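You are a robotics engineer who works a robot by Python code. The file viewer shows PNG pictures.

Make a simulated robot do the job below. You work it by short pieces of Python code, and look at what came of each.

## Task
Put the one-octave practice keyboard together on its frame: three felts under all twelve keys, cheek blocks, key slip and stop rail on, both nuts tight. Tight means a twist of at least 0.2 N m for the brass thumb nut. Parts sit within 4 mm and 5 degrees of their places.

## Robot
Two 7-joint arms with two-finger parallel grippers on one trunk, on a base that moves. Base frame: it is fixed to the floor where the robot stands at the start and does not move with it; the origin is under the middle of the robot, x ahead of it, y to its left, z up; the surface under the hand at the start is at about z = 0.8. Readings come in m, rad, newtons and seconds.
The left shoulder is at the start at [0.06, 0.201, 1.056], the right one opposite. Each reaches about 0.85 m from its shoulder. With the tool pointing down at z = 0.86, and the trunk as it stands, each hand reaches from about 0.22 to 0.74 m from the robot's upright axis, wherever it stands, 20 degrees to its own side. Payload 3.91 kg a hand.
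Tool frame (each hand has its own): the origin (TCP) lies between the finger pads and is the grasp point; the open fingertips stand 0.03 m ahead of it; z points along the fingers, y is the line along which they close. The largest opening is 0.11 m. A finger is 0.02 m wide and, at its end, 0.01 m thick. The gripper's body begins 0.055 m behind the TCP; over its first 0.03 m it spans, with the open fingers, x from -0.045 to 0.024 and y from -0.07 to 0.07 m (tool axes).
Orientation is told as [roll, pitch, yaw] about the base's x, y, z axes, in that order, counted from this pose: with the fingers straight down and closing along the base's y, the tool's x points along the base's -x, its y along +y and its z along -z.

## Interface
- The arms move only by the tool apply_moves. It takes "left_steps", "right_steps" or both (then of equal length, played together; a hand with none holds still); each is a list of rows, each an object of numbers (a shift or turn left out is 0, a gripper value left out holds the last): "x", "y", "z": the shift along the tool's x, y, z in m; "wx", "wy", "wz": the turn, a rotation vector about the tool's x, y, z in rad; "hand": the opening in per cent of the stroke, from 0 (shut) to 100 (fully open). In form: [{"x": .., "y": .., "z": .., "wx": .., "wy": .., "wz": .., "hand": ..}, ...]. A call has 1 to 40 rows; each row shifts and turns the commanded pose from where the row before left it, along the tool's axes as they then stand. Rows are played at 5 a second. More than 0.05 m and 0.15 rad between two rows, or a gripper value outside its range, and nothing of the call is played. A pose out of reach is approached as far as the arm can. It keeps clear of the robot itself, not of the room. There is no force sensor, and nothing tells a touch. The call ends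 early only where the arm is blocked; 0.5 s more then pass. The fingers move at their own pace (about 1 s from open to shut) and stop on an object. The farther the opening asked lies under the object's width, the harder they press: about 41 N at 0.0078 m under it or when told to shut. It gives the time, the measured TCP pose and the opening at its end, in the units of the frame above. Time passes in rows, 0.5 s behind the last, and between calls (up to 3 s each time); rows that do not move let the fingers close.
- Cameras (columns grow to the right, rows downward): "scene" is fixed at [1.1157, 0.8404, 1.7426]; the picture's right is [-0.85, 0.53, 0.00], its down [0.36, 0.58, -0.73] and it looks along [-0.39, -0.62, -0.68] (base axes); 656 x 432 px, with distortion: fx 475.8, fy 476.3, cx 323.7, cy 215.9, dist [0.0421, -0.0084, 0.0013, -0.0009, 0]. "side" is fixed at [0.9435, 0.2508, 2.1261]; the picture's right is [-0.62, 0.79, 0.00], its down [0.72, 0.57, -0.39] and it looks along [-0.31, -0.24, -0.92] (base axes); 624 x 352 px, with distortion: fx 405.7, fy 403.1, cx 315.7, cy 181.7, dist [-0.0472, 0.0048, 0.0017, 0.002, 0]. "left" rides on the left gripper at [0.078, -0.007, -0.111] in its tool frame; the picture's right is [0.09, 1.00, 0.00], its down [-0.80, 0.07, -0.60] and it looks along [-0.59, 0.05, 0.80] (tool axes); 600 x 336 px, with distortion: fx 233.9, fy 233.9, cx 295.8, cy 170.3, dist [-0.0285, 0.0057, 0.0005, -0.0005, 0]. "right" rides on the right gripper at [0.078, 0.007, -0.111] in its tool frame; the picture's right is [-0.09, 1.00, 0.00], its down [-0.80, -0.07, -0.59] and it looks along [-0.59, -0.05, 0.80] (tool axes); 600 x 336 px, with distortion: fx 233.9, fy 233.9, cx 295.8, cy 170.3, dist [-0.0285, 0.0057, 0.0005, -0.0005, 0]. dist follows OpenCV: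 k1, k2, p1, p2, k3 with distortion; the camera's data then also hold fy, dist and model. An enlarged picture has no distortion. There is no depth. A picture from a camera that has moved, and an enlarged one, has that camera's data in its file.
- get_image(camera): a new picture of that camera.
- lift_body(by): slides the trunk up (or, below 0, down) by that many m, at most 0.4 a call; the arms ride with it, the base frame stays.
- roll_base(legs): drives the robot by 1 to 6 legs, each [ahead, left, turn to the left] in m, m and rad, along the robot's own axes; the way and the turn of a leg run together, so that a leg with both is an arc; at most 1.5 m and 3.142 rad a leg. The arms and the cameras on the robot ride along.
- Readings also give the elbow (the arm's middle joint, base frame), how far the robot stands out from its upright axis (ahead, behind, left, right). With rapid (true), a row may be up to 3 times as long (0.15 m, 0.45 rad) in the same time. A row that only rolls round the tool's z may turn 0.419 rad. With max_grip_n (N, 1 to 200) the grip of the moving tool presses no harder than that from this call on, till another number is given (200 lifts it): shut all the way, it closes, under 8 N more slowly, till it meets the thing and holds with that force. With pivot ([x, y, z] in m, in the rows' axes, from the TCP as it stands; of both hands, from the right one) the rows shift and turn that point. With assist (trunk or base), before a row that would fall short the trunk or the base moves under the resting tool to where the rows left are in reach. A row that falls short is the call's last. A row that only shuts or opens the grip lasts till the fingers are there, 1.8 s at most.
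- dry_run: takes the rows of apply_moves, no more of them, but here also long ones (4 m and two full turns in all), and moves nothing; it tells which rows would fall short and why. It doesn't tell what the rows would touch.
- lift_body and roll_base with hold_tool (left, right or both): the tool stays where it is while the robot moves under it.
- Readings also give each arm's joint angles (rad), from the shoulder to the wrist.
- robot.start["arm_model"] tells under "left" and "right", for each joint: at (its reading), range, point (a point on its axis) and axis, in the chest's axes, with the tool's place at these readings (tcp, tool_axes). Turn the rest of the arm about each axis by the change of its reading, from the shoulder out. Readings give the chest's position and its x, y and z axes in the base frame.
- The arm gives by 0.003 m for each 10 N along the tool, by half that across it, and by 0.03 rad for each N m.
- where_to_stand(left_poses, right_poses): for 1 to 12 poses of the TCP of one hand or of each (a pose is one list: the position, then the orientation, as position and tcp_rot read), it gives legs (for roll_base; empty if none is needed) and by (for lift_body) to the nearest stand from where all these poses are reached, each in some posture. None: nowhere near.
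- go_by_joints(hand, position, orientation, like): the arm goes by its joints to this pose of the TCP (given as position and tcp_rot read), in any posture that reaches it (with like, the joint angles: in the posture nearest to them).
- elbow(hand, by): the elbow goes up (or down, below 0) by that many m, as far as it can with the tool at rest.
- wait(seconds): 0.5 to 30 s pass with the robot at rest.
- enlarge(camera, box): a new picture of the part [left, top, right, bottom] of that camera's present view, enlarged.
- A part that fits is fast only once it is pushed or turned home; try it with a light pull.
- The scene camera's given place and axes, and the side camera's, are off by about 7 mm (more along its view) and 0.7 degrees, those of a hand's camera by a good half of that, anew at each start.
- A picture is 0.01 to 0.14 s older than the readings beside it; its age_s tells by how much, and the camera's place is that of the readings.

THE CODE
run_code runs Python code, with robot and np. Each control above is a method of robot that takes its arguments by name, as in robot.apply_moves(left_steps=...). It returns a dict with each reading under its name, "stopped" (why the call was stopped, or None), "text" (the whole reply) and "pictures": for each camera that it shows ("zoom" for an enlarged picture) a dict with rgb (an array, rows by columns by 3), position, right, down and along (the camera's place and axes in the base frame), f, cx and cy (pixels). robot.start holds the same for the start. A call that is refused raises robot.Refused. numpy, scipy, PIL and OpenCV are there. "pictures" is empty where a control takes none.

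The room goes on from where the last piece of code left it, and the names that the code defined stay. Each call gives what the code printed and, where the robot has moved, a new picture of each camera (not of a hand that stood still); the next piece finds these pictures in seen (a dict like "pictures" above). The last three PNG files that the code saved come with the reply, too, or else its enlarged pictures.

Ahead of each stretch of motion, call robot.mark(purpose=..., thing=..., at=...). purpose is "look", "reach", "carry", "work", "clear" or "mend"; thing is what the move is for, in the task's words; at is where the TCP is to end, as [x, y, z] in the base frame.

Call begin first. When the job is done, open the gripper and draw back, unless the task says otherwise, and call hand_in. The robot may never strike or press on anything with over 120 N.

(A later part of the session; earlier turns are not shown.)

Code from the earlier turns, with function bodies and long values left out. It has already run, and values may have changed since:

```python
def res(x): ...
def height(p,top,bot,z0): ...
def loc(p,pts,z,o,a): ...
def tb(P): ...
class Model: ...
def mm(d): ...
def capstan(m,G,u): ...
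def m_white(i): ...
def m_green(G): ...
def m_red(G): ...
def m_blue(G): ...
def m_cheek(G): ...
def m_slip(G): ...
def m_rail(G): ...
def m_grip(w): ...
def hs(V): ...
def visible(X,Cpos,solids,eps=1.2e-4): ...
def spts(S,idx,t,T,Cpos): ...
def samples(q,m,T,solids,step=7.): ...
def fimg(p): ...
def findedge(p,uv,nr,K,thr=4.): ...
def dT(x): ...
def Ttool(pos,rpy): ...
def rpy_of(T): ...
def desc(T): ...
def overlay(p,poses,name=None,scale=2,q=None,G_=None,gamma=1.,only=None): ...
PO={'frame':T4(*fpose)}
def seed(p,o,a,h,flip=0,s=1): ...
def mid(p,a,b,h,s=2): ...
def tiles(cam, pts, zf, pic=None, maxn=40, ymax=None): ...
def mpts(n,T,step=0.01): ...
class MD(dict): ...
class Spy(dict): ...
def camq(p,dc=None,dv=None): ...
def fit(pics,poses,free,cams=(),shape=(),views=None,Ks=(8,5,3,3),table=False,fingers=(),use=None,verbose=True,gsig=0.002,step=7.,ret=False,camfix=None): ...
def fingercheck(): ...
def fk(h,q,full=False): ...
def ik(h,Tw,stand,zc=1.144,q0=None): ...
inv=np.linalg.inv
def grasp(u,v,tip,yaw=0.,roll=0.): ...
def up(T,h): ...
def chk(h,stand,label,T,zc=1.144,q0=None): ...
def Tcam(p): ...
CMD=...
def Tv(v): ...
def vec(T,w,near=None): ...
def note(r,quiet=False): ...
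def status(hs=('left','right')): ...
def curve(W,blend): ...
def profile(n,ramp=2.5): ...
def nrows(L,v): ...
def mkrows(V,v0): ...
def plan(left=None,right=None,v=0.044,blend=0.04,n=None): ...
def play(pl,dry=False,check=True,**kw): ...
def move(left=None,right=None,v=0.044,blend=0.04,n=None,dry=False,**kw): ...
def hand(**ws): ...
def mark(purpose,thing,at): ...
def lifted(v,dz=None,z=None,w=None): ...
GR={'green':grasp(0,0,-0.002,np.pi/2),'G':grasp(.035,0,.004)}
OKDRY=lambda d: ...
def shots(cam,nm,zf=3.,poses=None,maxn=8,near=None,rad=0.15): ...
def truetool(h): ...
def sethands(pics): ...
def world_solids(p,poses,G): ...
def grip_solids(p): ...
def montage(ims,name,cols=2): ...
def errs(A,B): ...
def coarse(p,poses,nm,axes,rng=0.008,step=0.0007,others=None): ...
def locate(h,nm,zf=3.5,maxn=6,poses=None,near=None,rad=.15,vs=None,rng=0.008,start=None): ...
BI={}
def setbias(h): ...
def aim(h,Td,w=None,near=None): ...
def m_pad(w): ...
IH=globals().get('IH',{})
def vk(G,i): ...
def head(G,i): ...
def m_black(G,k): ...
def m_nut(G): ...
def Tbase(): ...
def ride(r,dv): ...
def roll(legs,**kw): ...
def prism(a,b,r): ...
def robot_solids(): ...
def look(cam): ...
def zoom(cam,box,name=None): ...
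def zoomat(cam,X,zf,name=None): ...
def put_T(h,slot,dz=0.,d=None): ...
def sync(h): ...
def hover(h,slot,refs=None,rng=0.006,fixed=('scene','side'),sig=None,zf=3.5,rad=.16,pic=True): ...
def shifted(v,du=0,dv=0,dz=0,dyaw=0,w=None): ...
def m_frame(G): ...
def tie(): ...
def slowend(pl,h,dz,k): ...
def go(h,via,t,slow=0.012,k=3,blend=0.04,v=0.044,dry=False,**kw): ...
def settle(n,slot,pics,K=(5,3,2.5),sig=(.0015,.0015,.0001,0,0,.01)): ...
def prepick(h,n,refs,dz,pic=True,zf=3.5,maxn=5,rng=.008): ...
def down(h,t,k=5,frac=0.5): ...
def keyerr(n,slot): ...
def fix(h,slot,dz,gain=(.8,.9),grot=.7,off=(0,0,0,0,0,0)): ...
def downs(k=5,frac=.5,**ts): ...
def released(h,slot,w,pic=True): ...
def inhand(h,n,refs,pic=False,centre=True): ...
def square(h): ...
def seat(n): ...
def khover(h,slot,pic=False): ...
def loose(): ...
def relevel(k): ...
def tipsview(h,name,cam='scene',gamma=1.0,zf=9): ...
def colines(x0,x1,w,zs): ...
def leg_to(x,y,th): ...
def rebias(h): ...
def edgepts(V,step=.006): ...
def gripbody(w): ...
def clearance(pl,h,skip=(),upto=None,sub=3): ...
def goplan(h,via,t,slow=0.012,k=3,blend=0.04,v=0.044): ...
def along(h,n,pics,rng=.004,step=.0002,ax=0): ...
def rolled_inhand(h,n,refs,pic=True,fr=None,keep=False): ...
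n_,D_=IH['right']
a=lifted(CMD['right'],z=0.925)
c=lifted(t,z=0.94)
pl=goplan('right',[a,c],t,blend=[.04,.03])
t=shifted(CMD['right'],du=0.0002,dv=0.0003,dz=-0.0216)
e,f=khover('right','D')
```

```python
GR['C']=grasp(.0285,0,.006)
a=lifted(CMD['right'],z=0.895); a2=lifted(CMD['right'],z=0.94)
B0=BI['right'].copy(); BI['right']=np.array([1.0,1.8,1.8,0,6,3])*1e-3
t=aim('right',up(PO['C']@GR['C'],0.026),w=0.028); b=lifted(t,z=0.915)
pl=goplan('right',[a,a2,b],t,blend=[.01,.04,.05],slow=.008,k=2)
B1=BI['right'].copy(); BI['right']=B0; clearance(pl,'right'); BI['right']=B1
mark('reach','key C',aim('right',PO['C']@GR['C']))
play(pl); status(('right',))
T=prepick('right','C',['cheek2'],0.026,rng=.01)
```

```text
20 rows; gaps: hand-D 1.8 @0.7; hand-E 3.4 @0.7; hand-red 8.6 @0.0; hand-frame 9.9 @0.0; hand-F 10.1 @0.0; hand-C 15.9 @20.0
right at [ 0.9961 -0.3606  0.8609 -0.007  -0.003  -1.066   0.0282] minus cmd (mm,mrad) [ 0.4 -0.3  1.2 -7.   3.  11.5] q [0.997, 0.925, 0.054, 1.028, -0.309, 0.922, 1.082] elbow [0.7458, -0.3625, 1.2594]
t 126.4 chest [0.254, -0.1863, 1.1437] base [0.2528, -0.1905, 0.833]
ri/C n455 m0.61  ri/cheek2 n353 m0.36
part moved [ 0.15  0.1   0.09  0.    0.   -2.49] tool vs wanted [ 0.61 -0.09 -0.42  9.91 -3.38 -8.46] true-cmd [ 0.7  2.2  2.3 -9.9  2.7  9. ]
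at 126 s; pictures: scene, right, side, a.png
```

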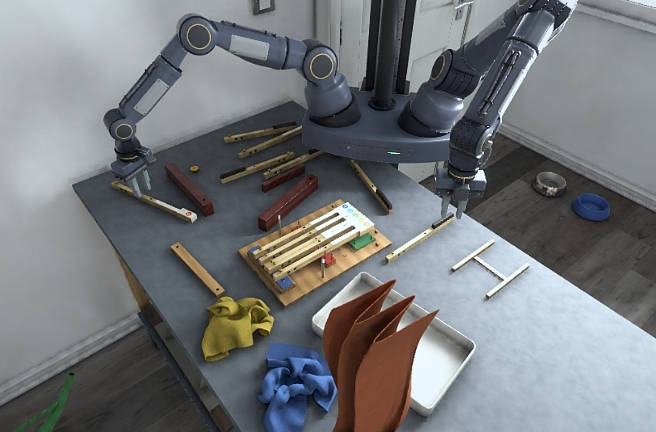

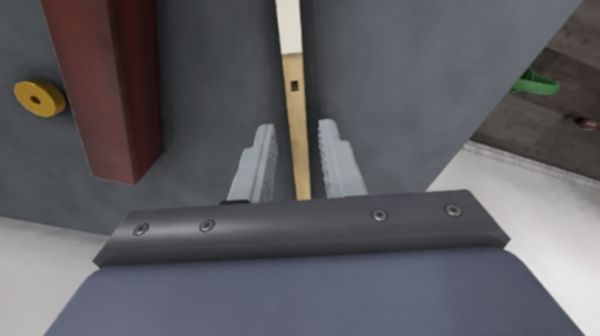

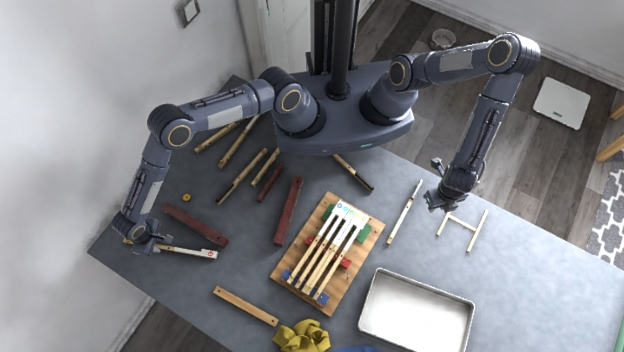

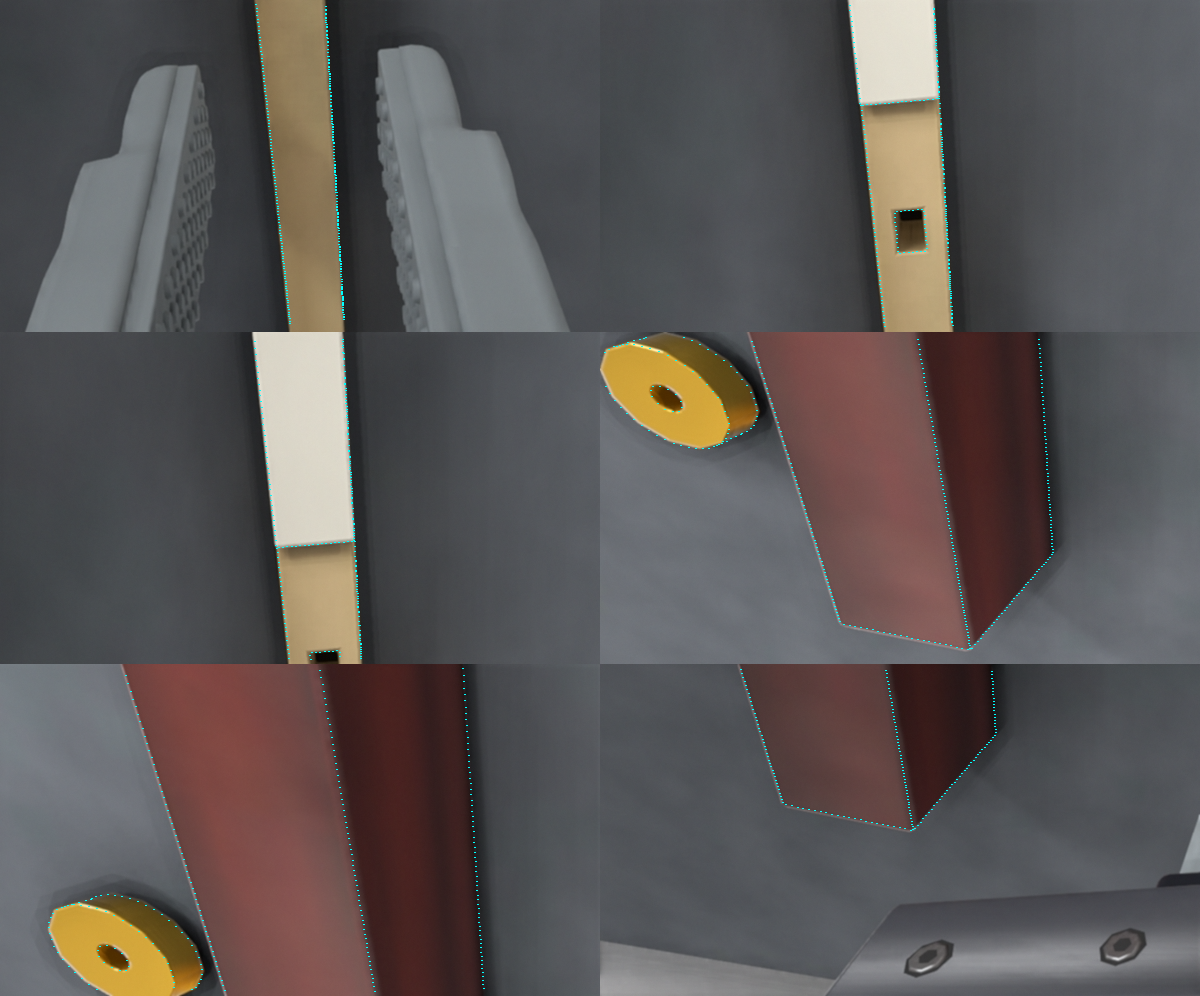

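```python
BI['right'][3:]*=0.7
t=aim('right',PO['C']@GR['C']); down('right',t)
T=prepick('right','C',['cheek2'],0.,rng=.003,pic=False)
e=errs(truetool('right'),PO['C']@GR['C']); assert abs(e[1])<3 and abs(e[2])<2.5 and abs(e[0])<2
hand(right=0.0); status(('right',))
rolled_inhand('right','C',['cheek2'],keep=True,fr=[.001,.001,.0002,.003,.002,.02]); square('right')
BI['right']=np.array([-3.2,-0.2,2.4,-5,7,5.5])*1e-3
t=aim('right',put_T('right','C',0.031)); print(t)
a=lifted(CMD['right'],z=0.925); c=lifted(t,z=0.94)
pl=goplan('right',[a,c],t,blend=[.04,.03])
clearance(pl,'right'); d=play(pl,dry=True)
```

```text
ri/C n437 m0.35  ri/cheek2 n258 m0.12
part moved [ 0.2  -0.24  0.06  0.    0.    0.49] tool vs wanted [0.87 0.49 0.92 3.33 2.96 0.45] true-cmd [  0.6   2.9   1.5 -10.3   4.8   6.3]
right at [ 0.9968 -0.3584  0.8357  0.007  -0.002  -1.075   0.0114] minus cmd (mm,mrad) [ 0.7  2.4  2.4  0.1 -0.1  8.3] q [1.004, 0.976, 0.049, 1.014, -0.302, 0.869, 1.086] elbow [0.7534, -0.3604, 1.2393]
t 129.4 chest [0.254, -0.1864, 1.1436] base [0.2528, -0.1905, 0.833]
along 0.0012000000000000023
ri/C n400 m0.29  ri/cheek2 n204 m0.34  sc/C n205 m0.16  sc/cheek2 n222 m0.61  si/C n114 m0.17  si/cheek2 n127 m0.80
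right C grip 0.0114 tool vs planned grasp [  1.36   0.13   1.39   5.27 -10.4    0.59] true-cmd [ 0.5  2.7  1.3 -1.2 -0.4  6.1] part [ 0.9838 -0.3339  0.8002  0.011   0.0081 -1.0765]
[ 0.6862  0.1634  0.8925  0.005  -0.0174  0.0891  0.    ]
22 rows; gaps: part-table -0.5 @0.0; hand-table 6.1 @0.0; hand-frame 6.2 @22.0; part-frame 8.6 @22.0; part-D 11.6 @22.0; part-cheek2 16.7 @2.3; hand-D 17.8 @22.0; part-E 24.3 @19.0
22 rows; every row is in reach
at 129 s; pictures: scene, right, side, c.png
```

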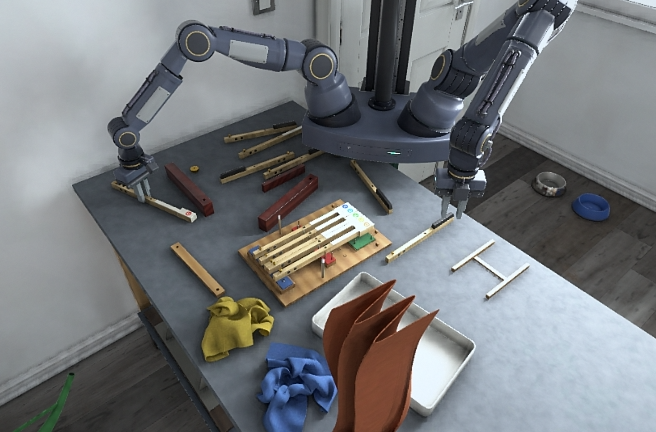

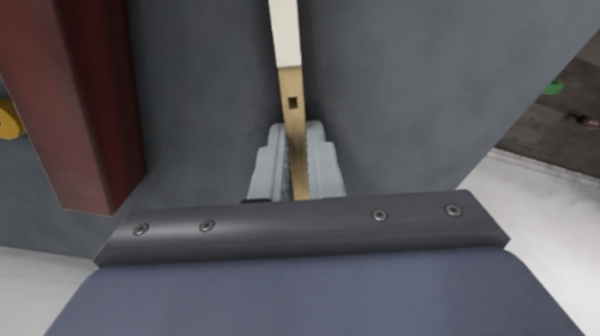

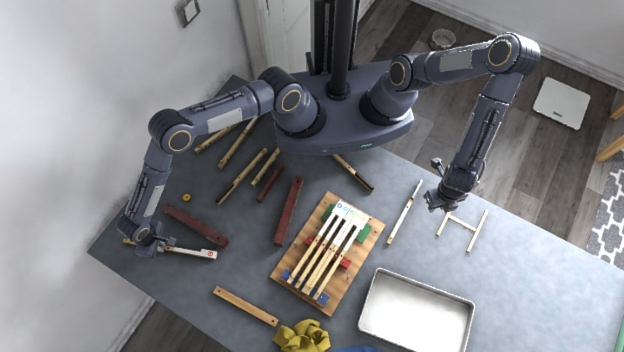

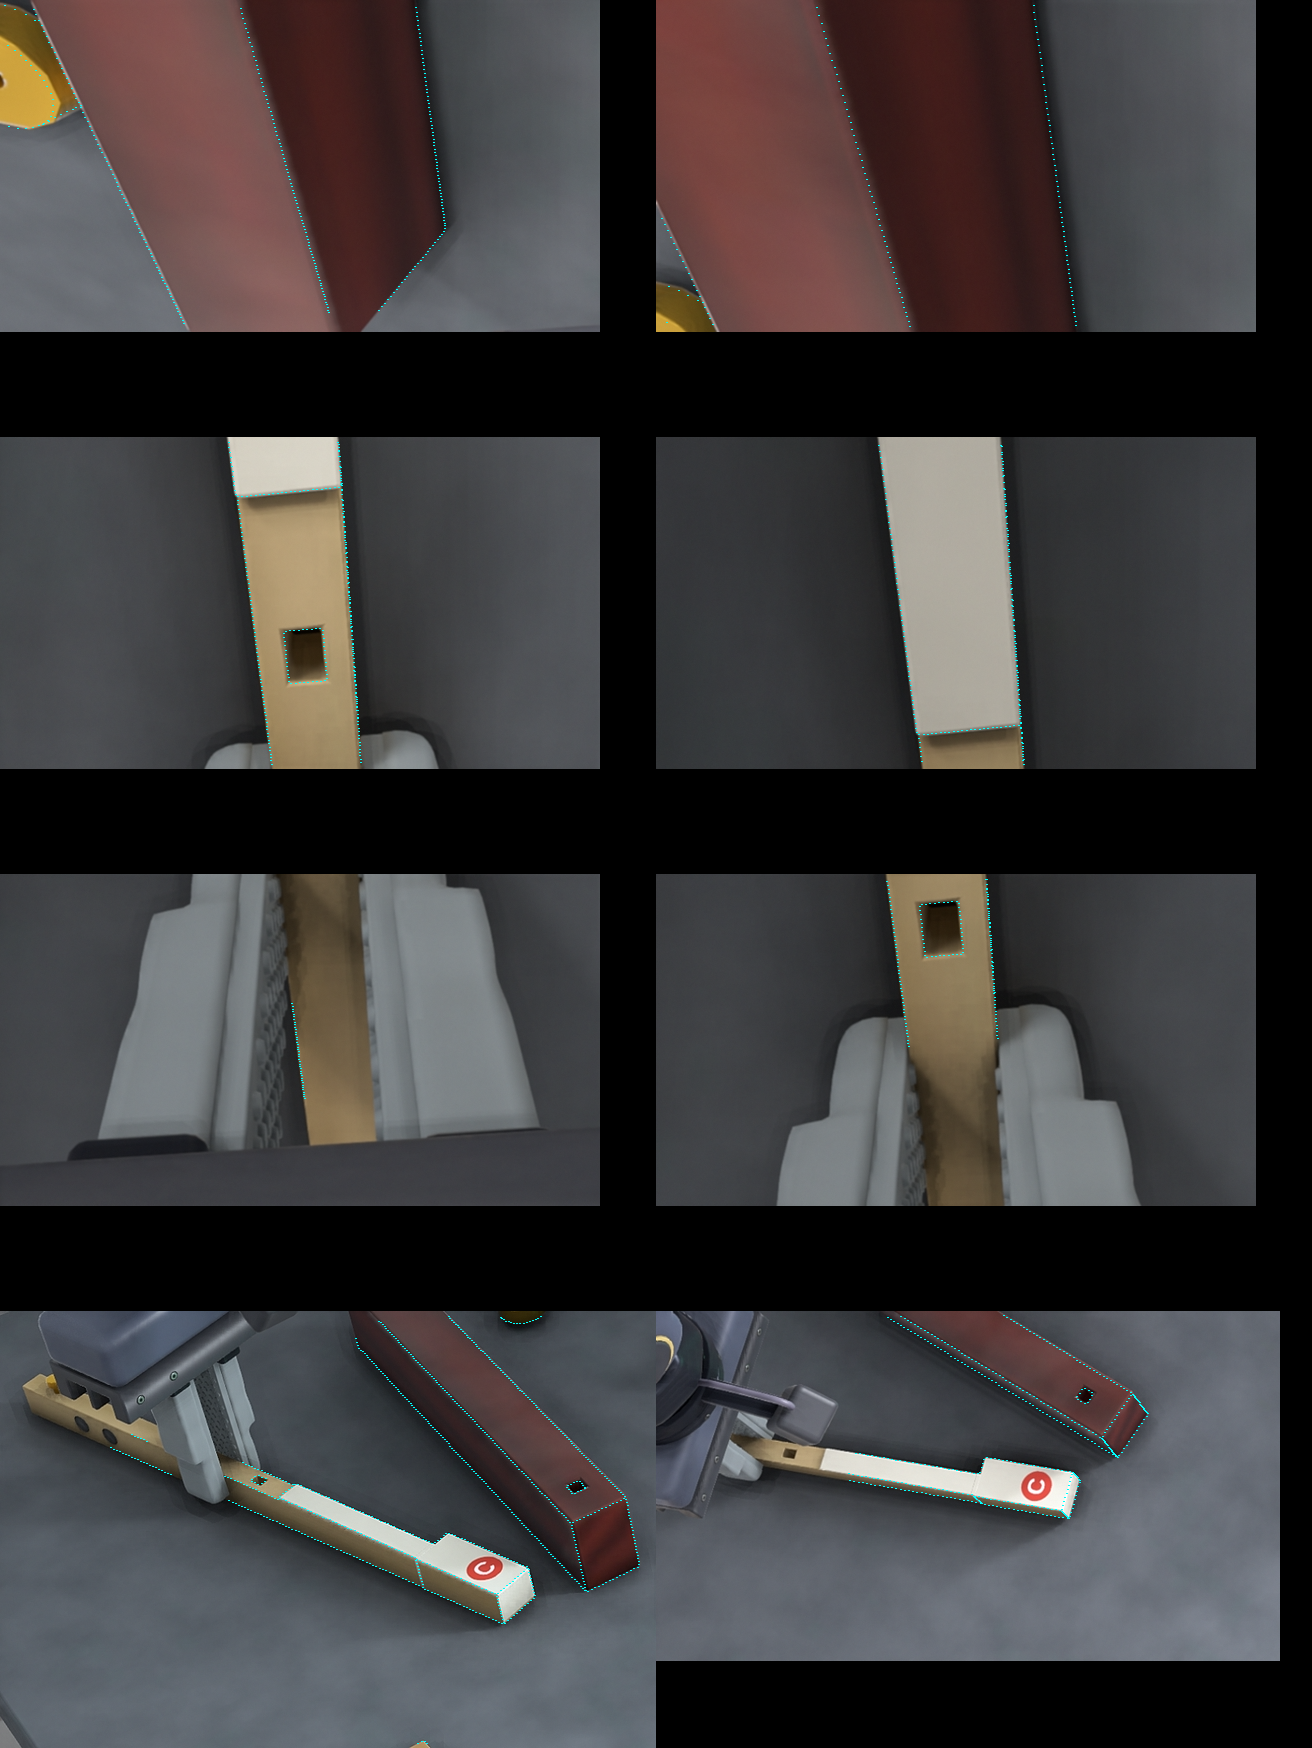

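```python
n_,D_=IH['right']; IH['right']=(n_,inv(inv(D_)@dT(np.array([0,0,0,0,0.006,0]))))
t=aim('right',put_T('right','C',0.031)); print(t)
a=lifted(CMD['right'],z=0.93); c=lifted(t,z=0.945)
pl=goplan('right',[a,c],t,blend=[.03,.03])
mark('carry','key C',aim('right',put_T('right','C',0)))
play(pl); status(('right',))
e,f=khover('right','C',pic=True)
```

```text
[ 0.6862  0.1634  0.8925  0.005  -0.0114  0.0891  0.    ]
right at [ 0.6839  0.1643  0.8963  0.009  -0.007   0.094   0.0114] minus cmd (mm,mrad) [-2.3  0.9  3.8  4.   4.4  4.9] q [-0.066, 1.093, 0.211, 1.37, -0.717, 0.88, 1.426] elbow [0.6697, -0.083, 1.2999]
t 134.2 chest [0.2527, -0.1857, 1.1452] base [0.2528, -0.1905, 0.833]
from grip   [-0.47  2.69 31.49  6.57 -2.29  0.46]
fixed cams  [ 0.18  2.57 30.8   6.52  0.26 -0.31]
ri/A n331 m0.24  ri/C n665 m0.22  ri/D n870 m0.37  ri/E n655 m0.24  ri/F n316 m0.21  ri/G n359 m0.26  ri/frame n853 m0.46  ri/red n365 m0.37  sc/A n81 m0.20  sc/C n350 m0.37  sc/D n104 m0.15  sc/E n198 m0.47  sc/F n103 m0.55  sc/G n67 m0.20  sc/blue n43 m0.38  sc/frame n397 m0.21  sc/green n142 m0.52  sc/red n57 m0.69  si/A n74 m0.39  si/C n118 m0.51  si/D n109 m0.53  si/E n109 m0.41  si/F n85 m0.42  si/G n89 m0.18  si/blue n104 m0.51  si/frame n219 m0.32
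width seen 12.01
joint       [ 0.25  2.61 30.81  6.58  0.19  0.1 ] sd [0.04 0.02 0.08 0.29 0.78 0.35]
slip in grip [ 0.67 -0.03 -0.68  0.31  3.27  0.19]
true-cmd [-4.   2.2  3.   1.3  3.9  5.4] tool in part [ 0.0263  0.      0.0354 -3.1413  0.0077  3.1408]
C hole [ 0.25  2.61 30.81] front pin [ 0.25  2.59 30.84] tail [ 0.25  2.62 30.79] rot [6.58 0.19 0.1 ]
at 134 s; pictures: scene, right, side, a.png, b.png
```

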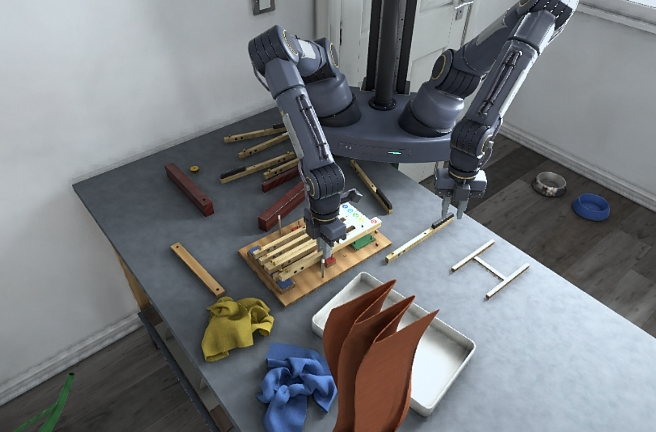

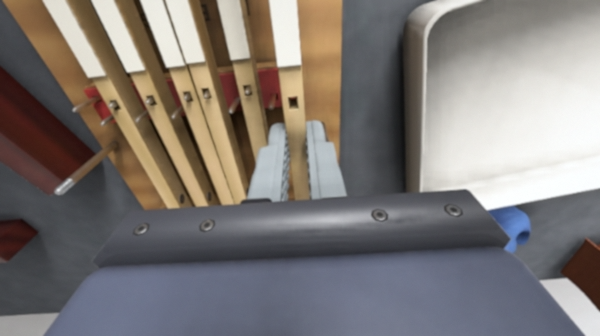

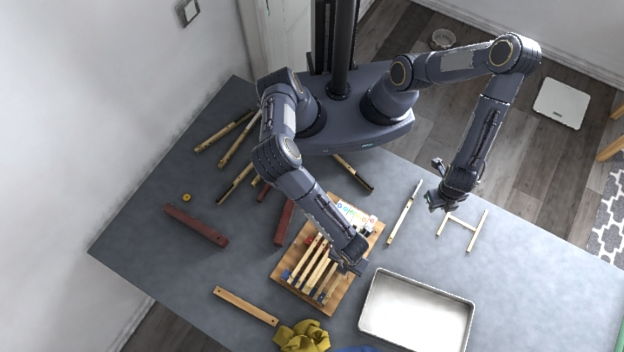

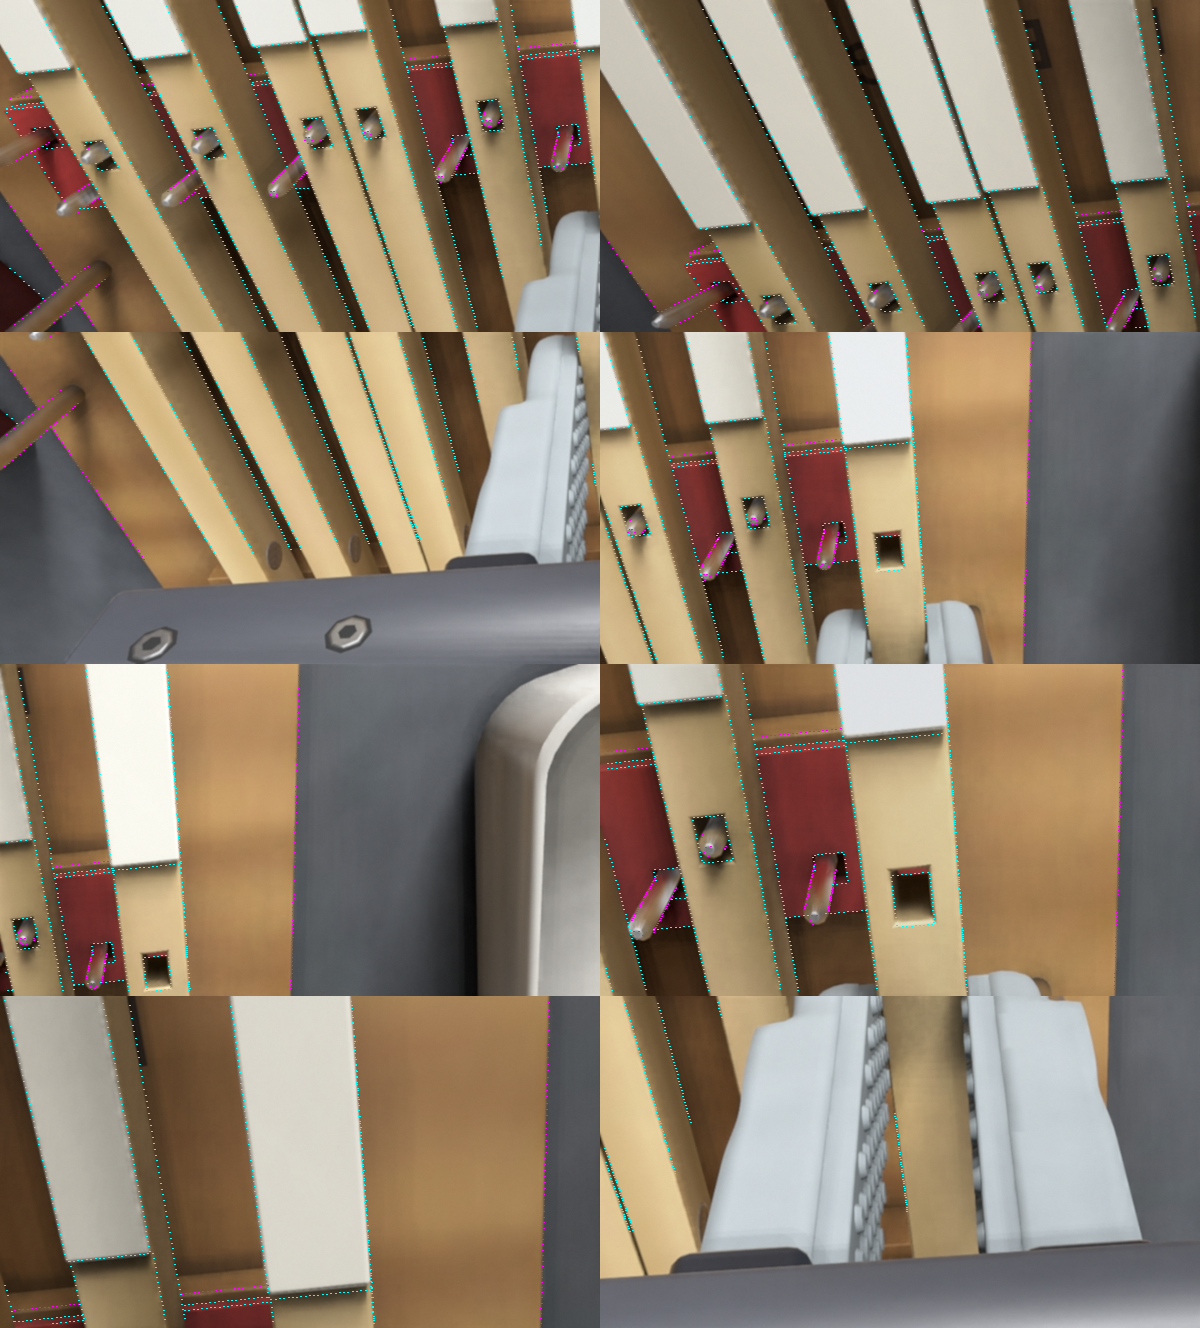

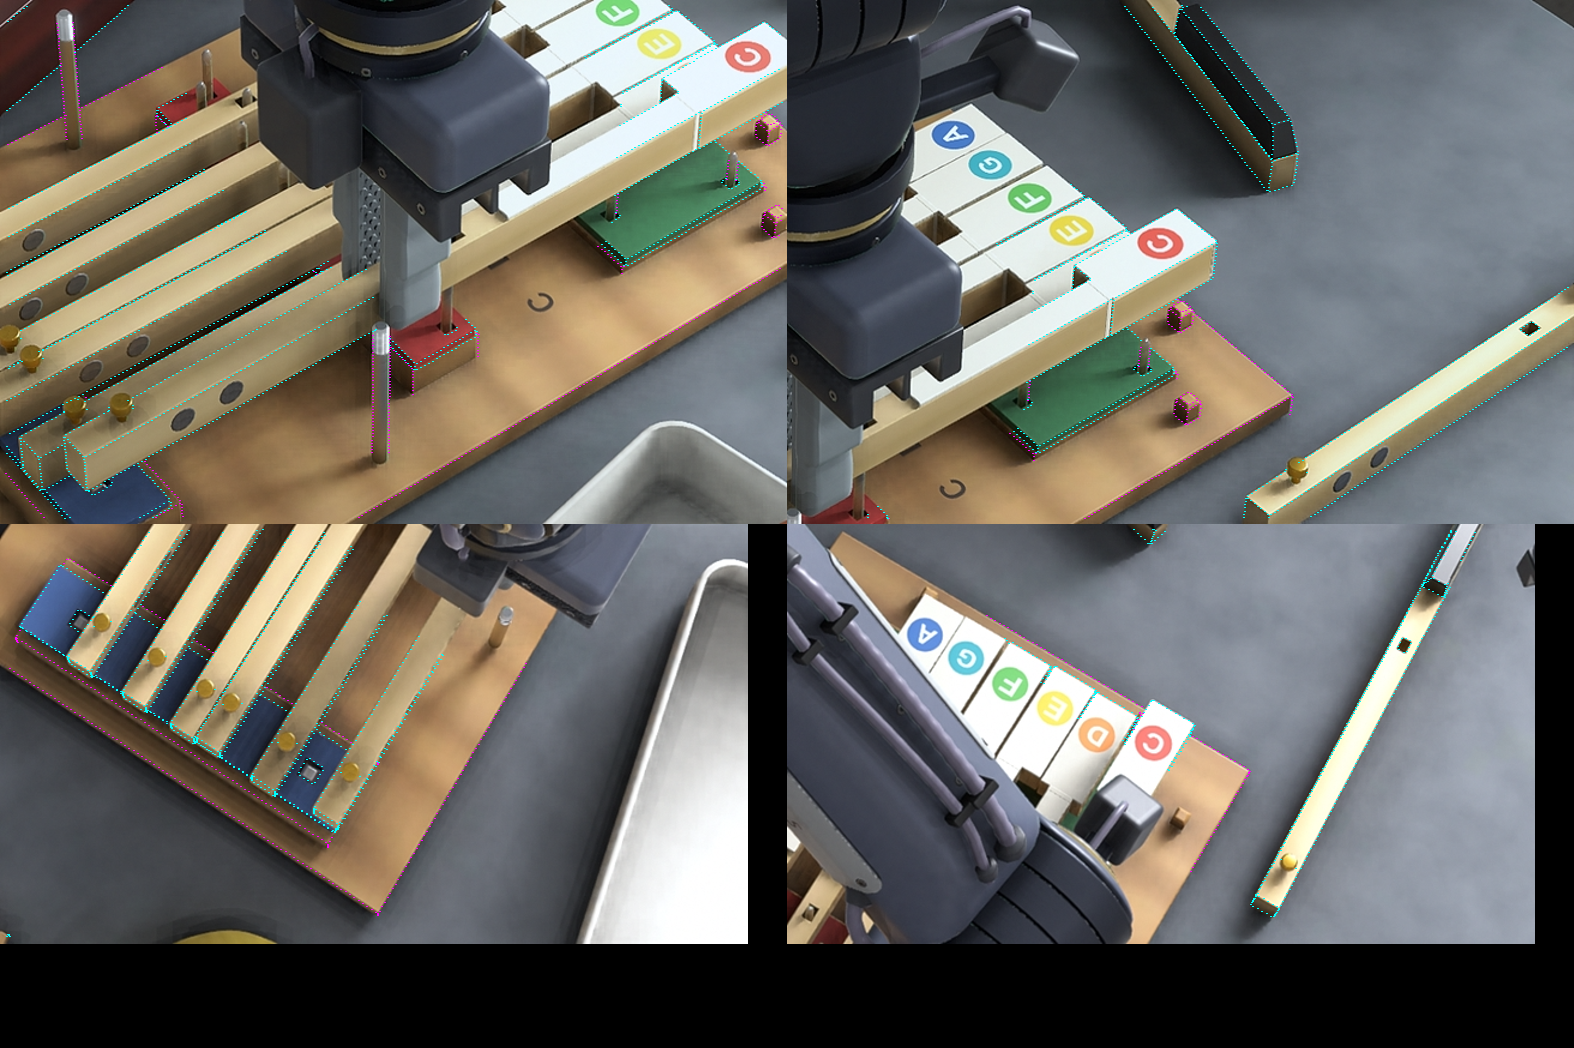

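```python
t=fix('right','C',0.0245,gain=(.5,.8),grot=.4); down('right',t,k=3,frac=.6)
e,f=khover('right','C')
```

```text
from grip   [ 0.23 -1.79 24.17  0.08 -5.73  0.26]
fixed cams  [ 0.08 -2.02 23.98  0.04 -5.52 -0.72]
ri/A n367 m0.30  ri/C n696 m0.26  ri/D n738 m0.44  ri/E n699 m0.23  ri/F n398 m0.21  ri/G n472 m0.23  ri/frame n930 m0.38  ri/red n486 m0.39  sc/A n82 m0.16  sc/C n342 m0.47  sc/D n106 m0.15  sc/E n201 m0.42  sc/F n102 m0.46  sc/G n68 m0.10  sc/blue n53 m0.44  sc/frame n394 m0.24  sc/green n140 m0.54  sc/red n55 m0.67  si/A n77 m0.49  si/C n116 m0.64  si/D n94 m0.56  si/E n102 m0.44  si/F n87 m0.57  si/G n95 m0.32  si/blue n118 m0.59  si/frame n222 m0.36
width seen 12.10
joint       [-0.2  -1.91 23.81  0.11 -5.5   0.08] sd [0.04 0.02 0.08 0.29 0.77 0.36]
slip in grip [-0.52 -0.04 -0.4  -0.2  -0.71  0.38]
true-cmd [-3.7 -0.1  2.8 -2.  -1.   5. ] tool in part [0.0269 0.     0.0358 3.1414 0.007  3.1404]
C hole [-0.2  -1.91 23.81] front pin [-0.2  -1.92 23.05] tail [-0.2  -1.9  24.64] rot [ 0.11 -5.5   0.08]
at 136 s; pictures: scene, right, side, 1220_zoom.png, 1222_zoom.png, 1223_zoom.png
```

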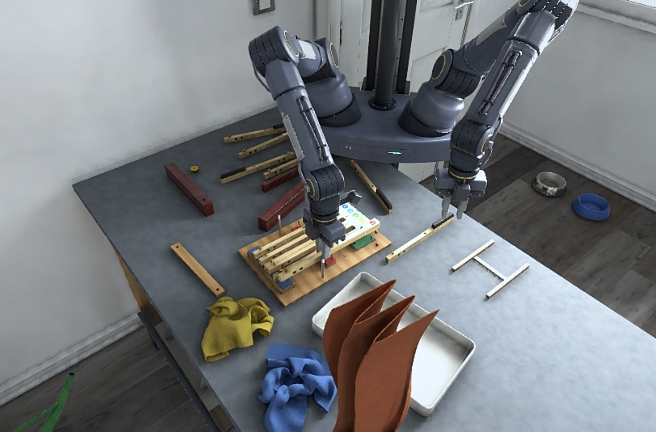

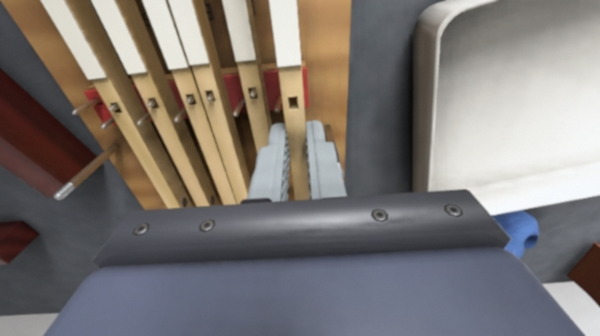

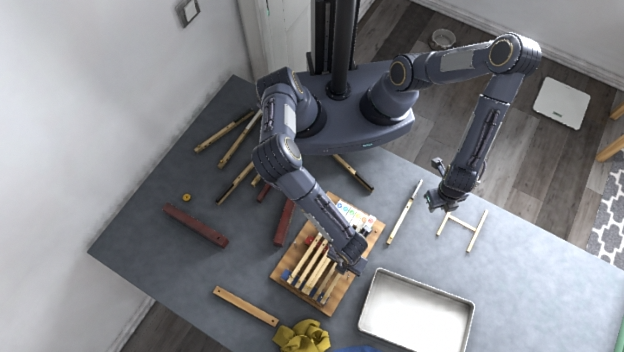

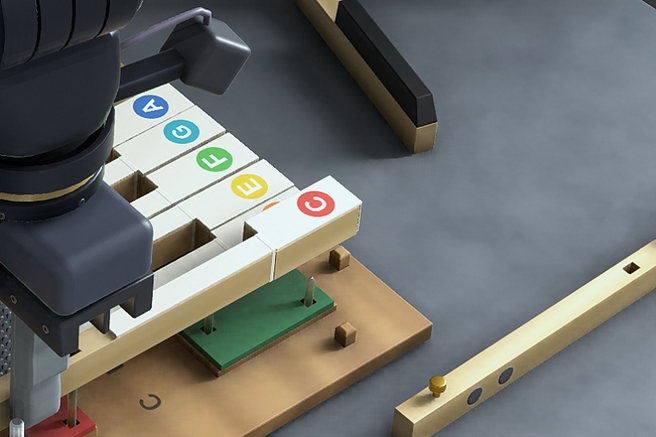

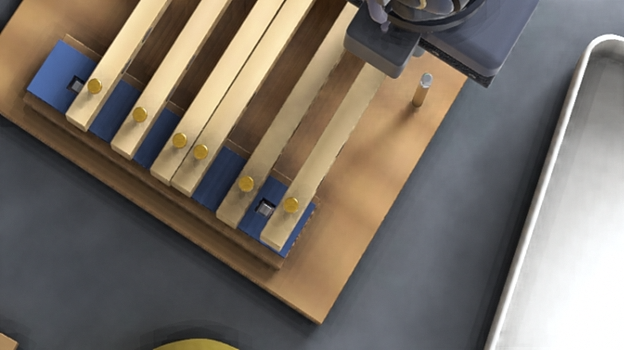

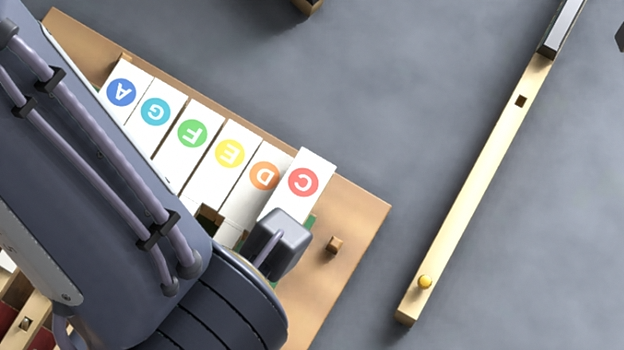

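```python
t=shifted(CMD['right'],du=0.0002,dv=0.0013,dz=-0.0035); down('right',t,k=3,frac=.15)
e,f=khover('right','C')
```

```text
from grip   [ 0.17  0.66 19.95 -1.3  -5.93  1.47]
fixed cams  [ 0.46  0.48 20.04 -1.34 -6.2   0.14]
ri/A n419 m0.23  ri/C n550 m0.26  ri/D n785 m0.39  ri/E n645 m0.24  ri/F n379 m0.24  ri/G n481 m0.24  ri/frame n887 m0.41  ri/red n478 m0.40  sc/A n81 m0.09  sc/C n345 m0.40  sc/D n161 m0.34  sc/E n206 m0.50  sc/F n98 m0.35  sc/G n65 m0.21  sc/blue n58 m0.37  sc/frame n405 m0.17  sc/green n135 m0.49  sc/red n53 m0.79  si/A n74 m0.44  si/C n115 m0.57  si/D n106 m0.54  si/E n112 m0.44  si/F n83 m0.55  si/G n89 m0.22  si/blue n117 m0.50  si/frame n226 m0.38
width seen 12.13
joint       [ 0.25  0.59 19.94 -1.3  -6.26  0.77] sd [0.03 0.02 0.08 0.29 0.78 0.37]
slip in grip [ 0.02 -0.02 -0.03 -0.16 -0.74 -0.21]
true-cmd [-3.6  1.2  2.5 -3.5 -1.   5.9] tool in part [0.0269 0.     0.0358 3.1414 0.0062 3.1406]
C hole [ 0.25  0.59 19.94] front pin [ 0.25  0.48 19.08] tail [ 0.25  0.71 20.88] rot [-1.3  -6.26  0.77]
at 137 s; pictures: scene, right, side, 1239_zoom.png, 1241_zoom.png, 1242_zoom.png
```

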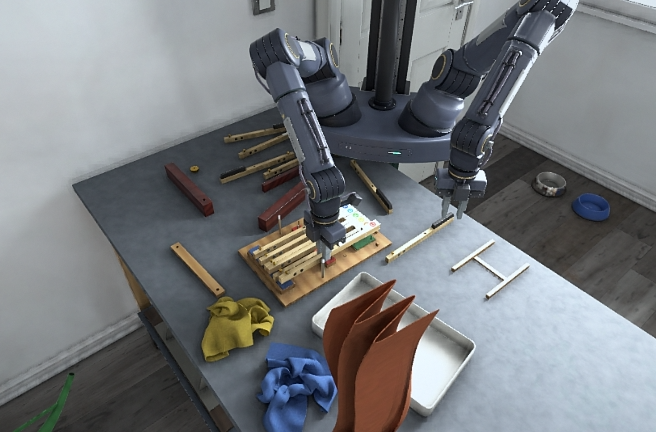

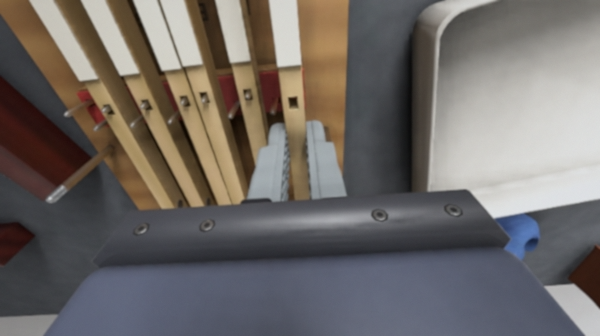

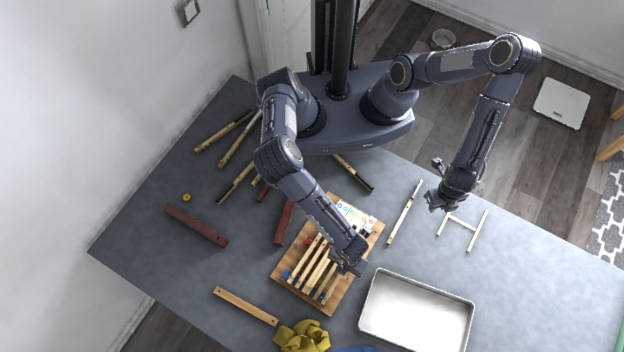

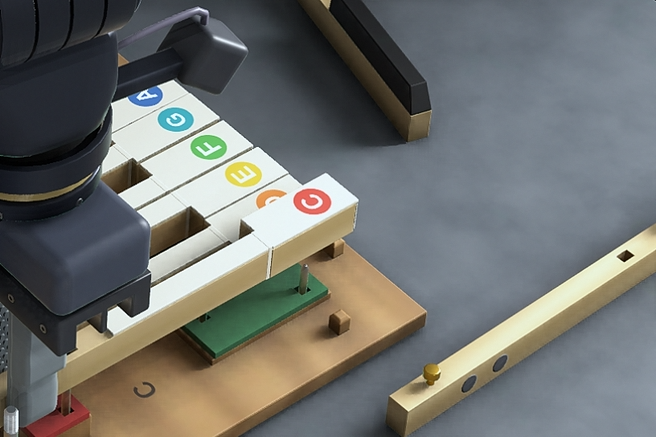

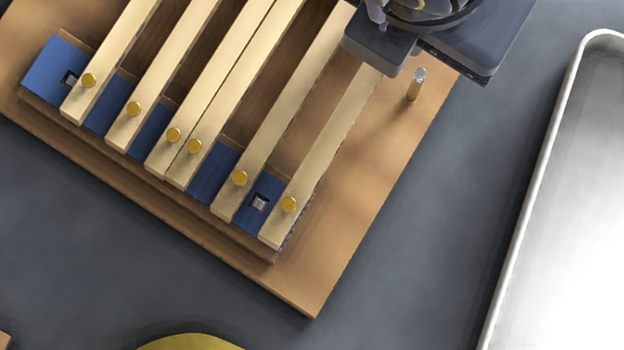

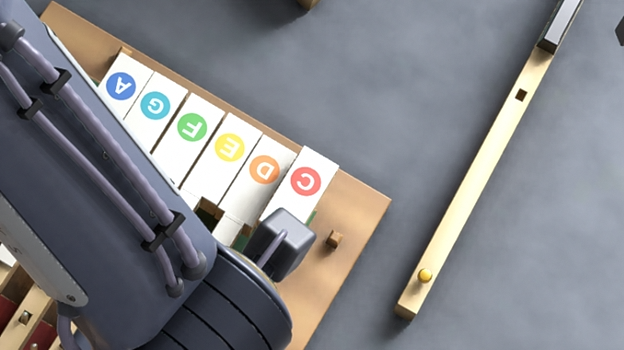

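```python
t=shifted(CMD['right'],du=0.0,dv=-0.0001,dz=-0.0197); move(right=[t],n=5)
e,f=khover('right','C')
assert e[2]<1.6 and f[2]<2.2
released('right','C',0.016)
```

```text
from grip   [-0.27  0.62  0.22  0.04 -7.56  1.05]
fixed cams  [-0.03  0.45  0.39  0.   -5.47 -0.01]
ri/A n342 m0.28  ri/C n540 m0.22  ri/D n831 m0.38  ri/E n654 m0.29  ri/F n391 m0.27  ri/G n494 m0.34  ri/frame n902 m0.49  ri/red n394 m0.41  sc/A n74 m0.28  sc/C n355 m0.29  sc/D n258 m0.32  sc/E n144 m0.51  sc/F n57 m0.58  sc/G n52 m0.21  sc/blue n53 m0.65  sc/frame n345 m0.19  sc/green n116 m0.51  si/A n71 m0.60  si/C n114 m0.54  si/D n115 m0.70  si/E n109 m0.43  si/F n86 m0.54  si/G n97 m0.36  si/blue n112 m0.61  si/frame n252 m0.40  si/green n3 m0.57
width seen 12.12
joint       [-0.21  0.58  0.42  0.02 -6.46  0.97] sd [0.03 0.02 0.07 0.29 0.78 0.37]
slip in grip [0.01 0.01 0.24 0.56 1.18 0.36]
true-cmd [-4.1  1.2  2.5 -2.9 -2.4  5.8] tool in part [ 0.0268  0.      0.0356 -3.141   0.0074  3.1403]
C hole [-0.21  0.58  0.42] front pin [-0.21  0.44 -0.48] tail [-0.22  0.72  1.38] rot [ 0.02 -6.46  0.97]
ri/A n253 m0.19  ri/D n418 m0.28  ri/E n470 m0.24  ri/F n300 m0.30  ri/G n376 m0.33  ri/frame n494 m0.58  ri/red n193 m0.38
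right view [-3.25  0.86  1.41 -0.59 -3.57  4.18] sd [0.05 0.02 0.07 0.54 0.84 0.31] true-cmd [-4.46  1.38  2.66 -1.65 -3.12  6.51]
ri/C n319 m0.42  sc/C n354 m0.36  si/C n116 m0.56
C hole [-0.23  0.61  0.17] front pin [-0.23  0.52  0.09] tail [-0.23  0.71  0.25] rot [-0.06 -0.57  0.68]
at 139 s; pictures: scene, right, side, c.png
```

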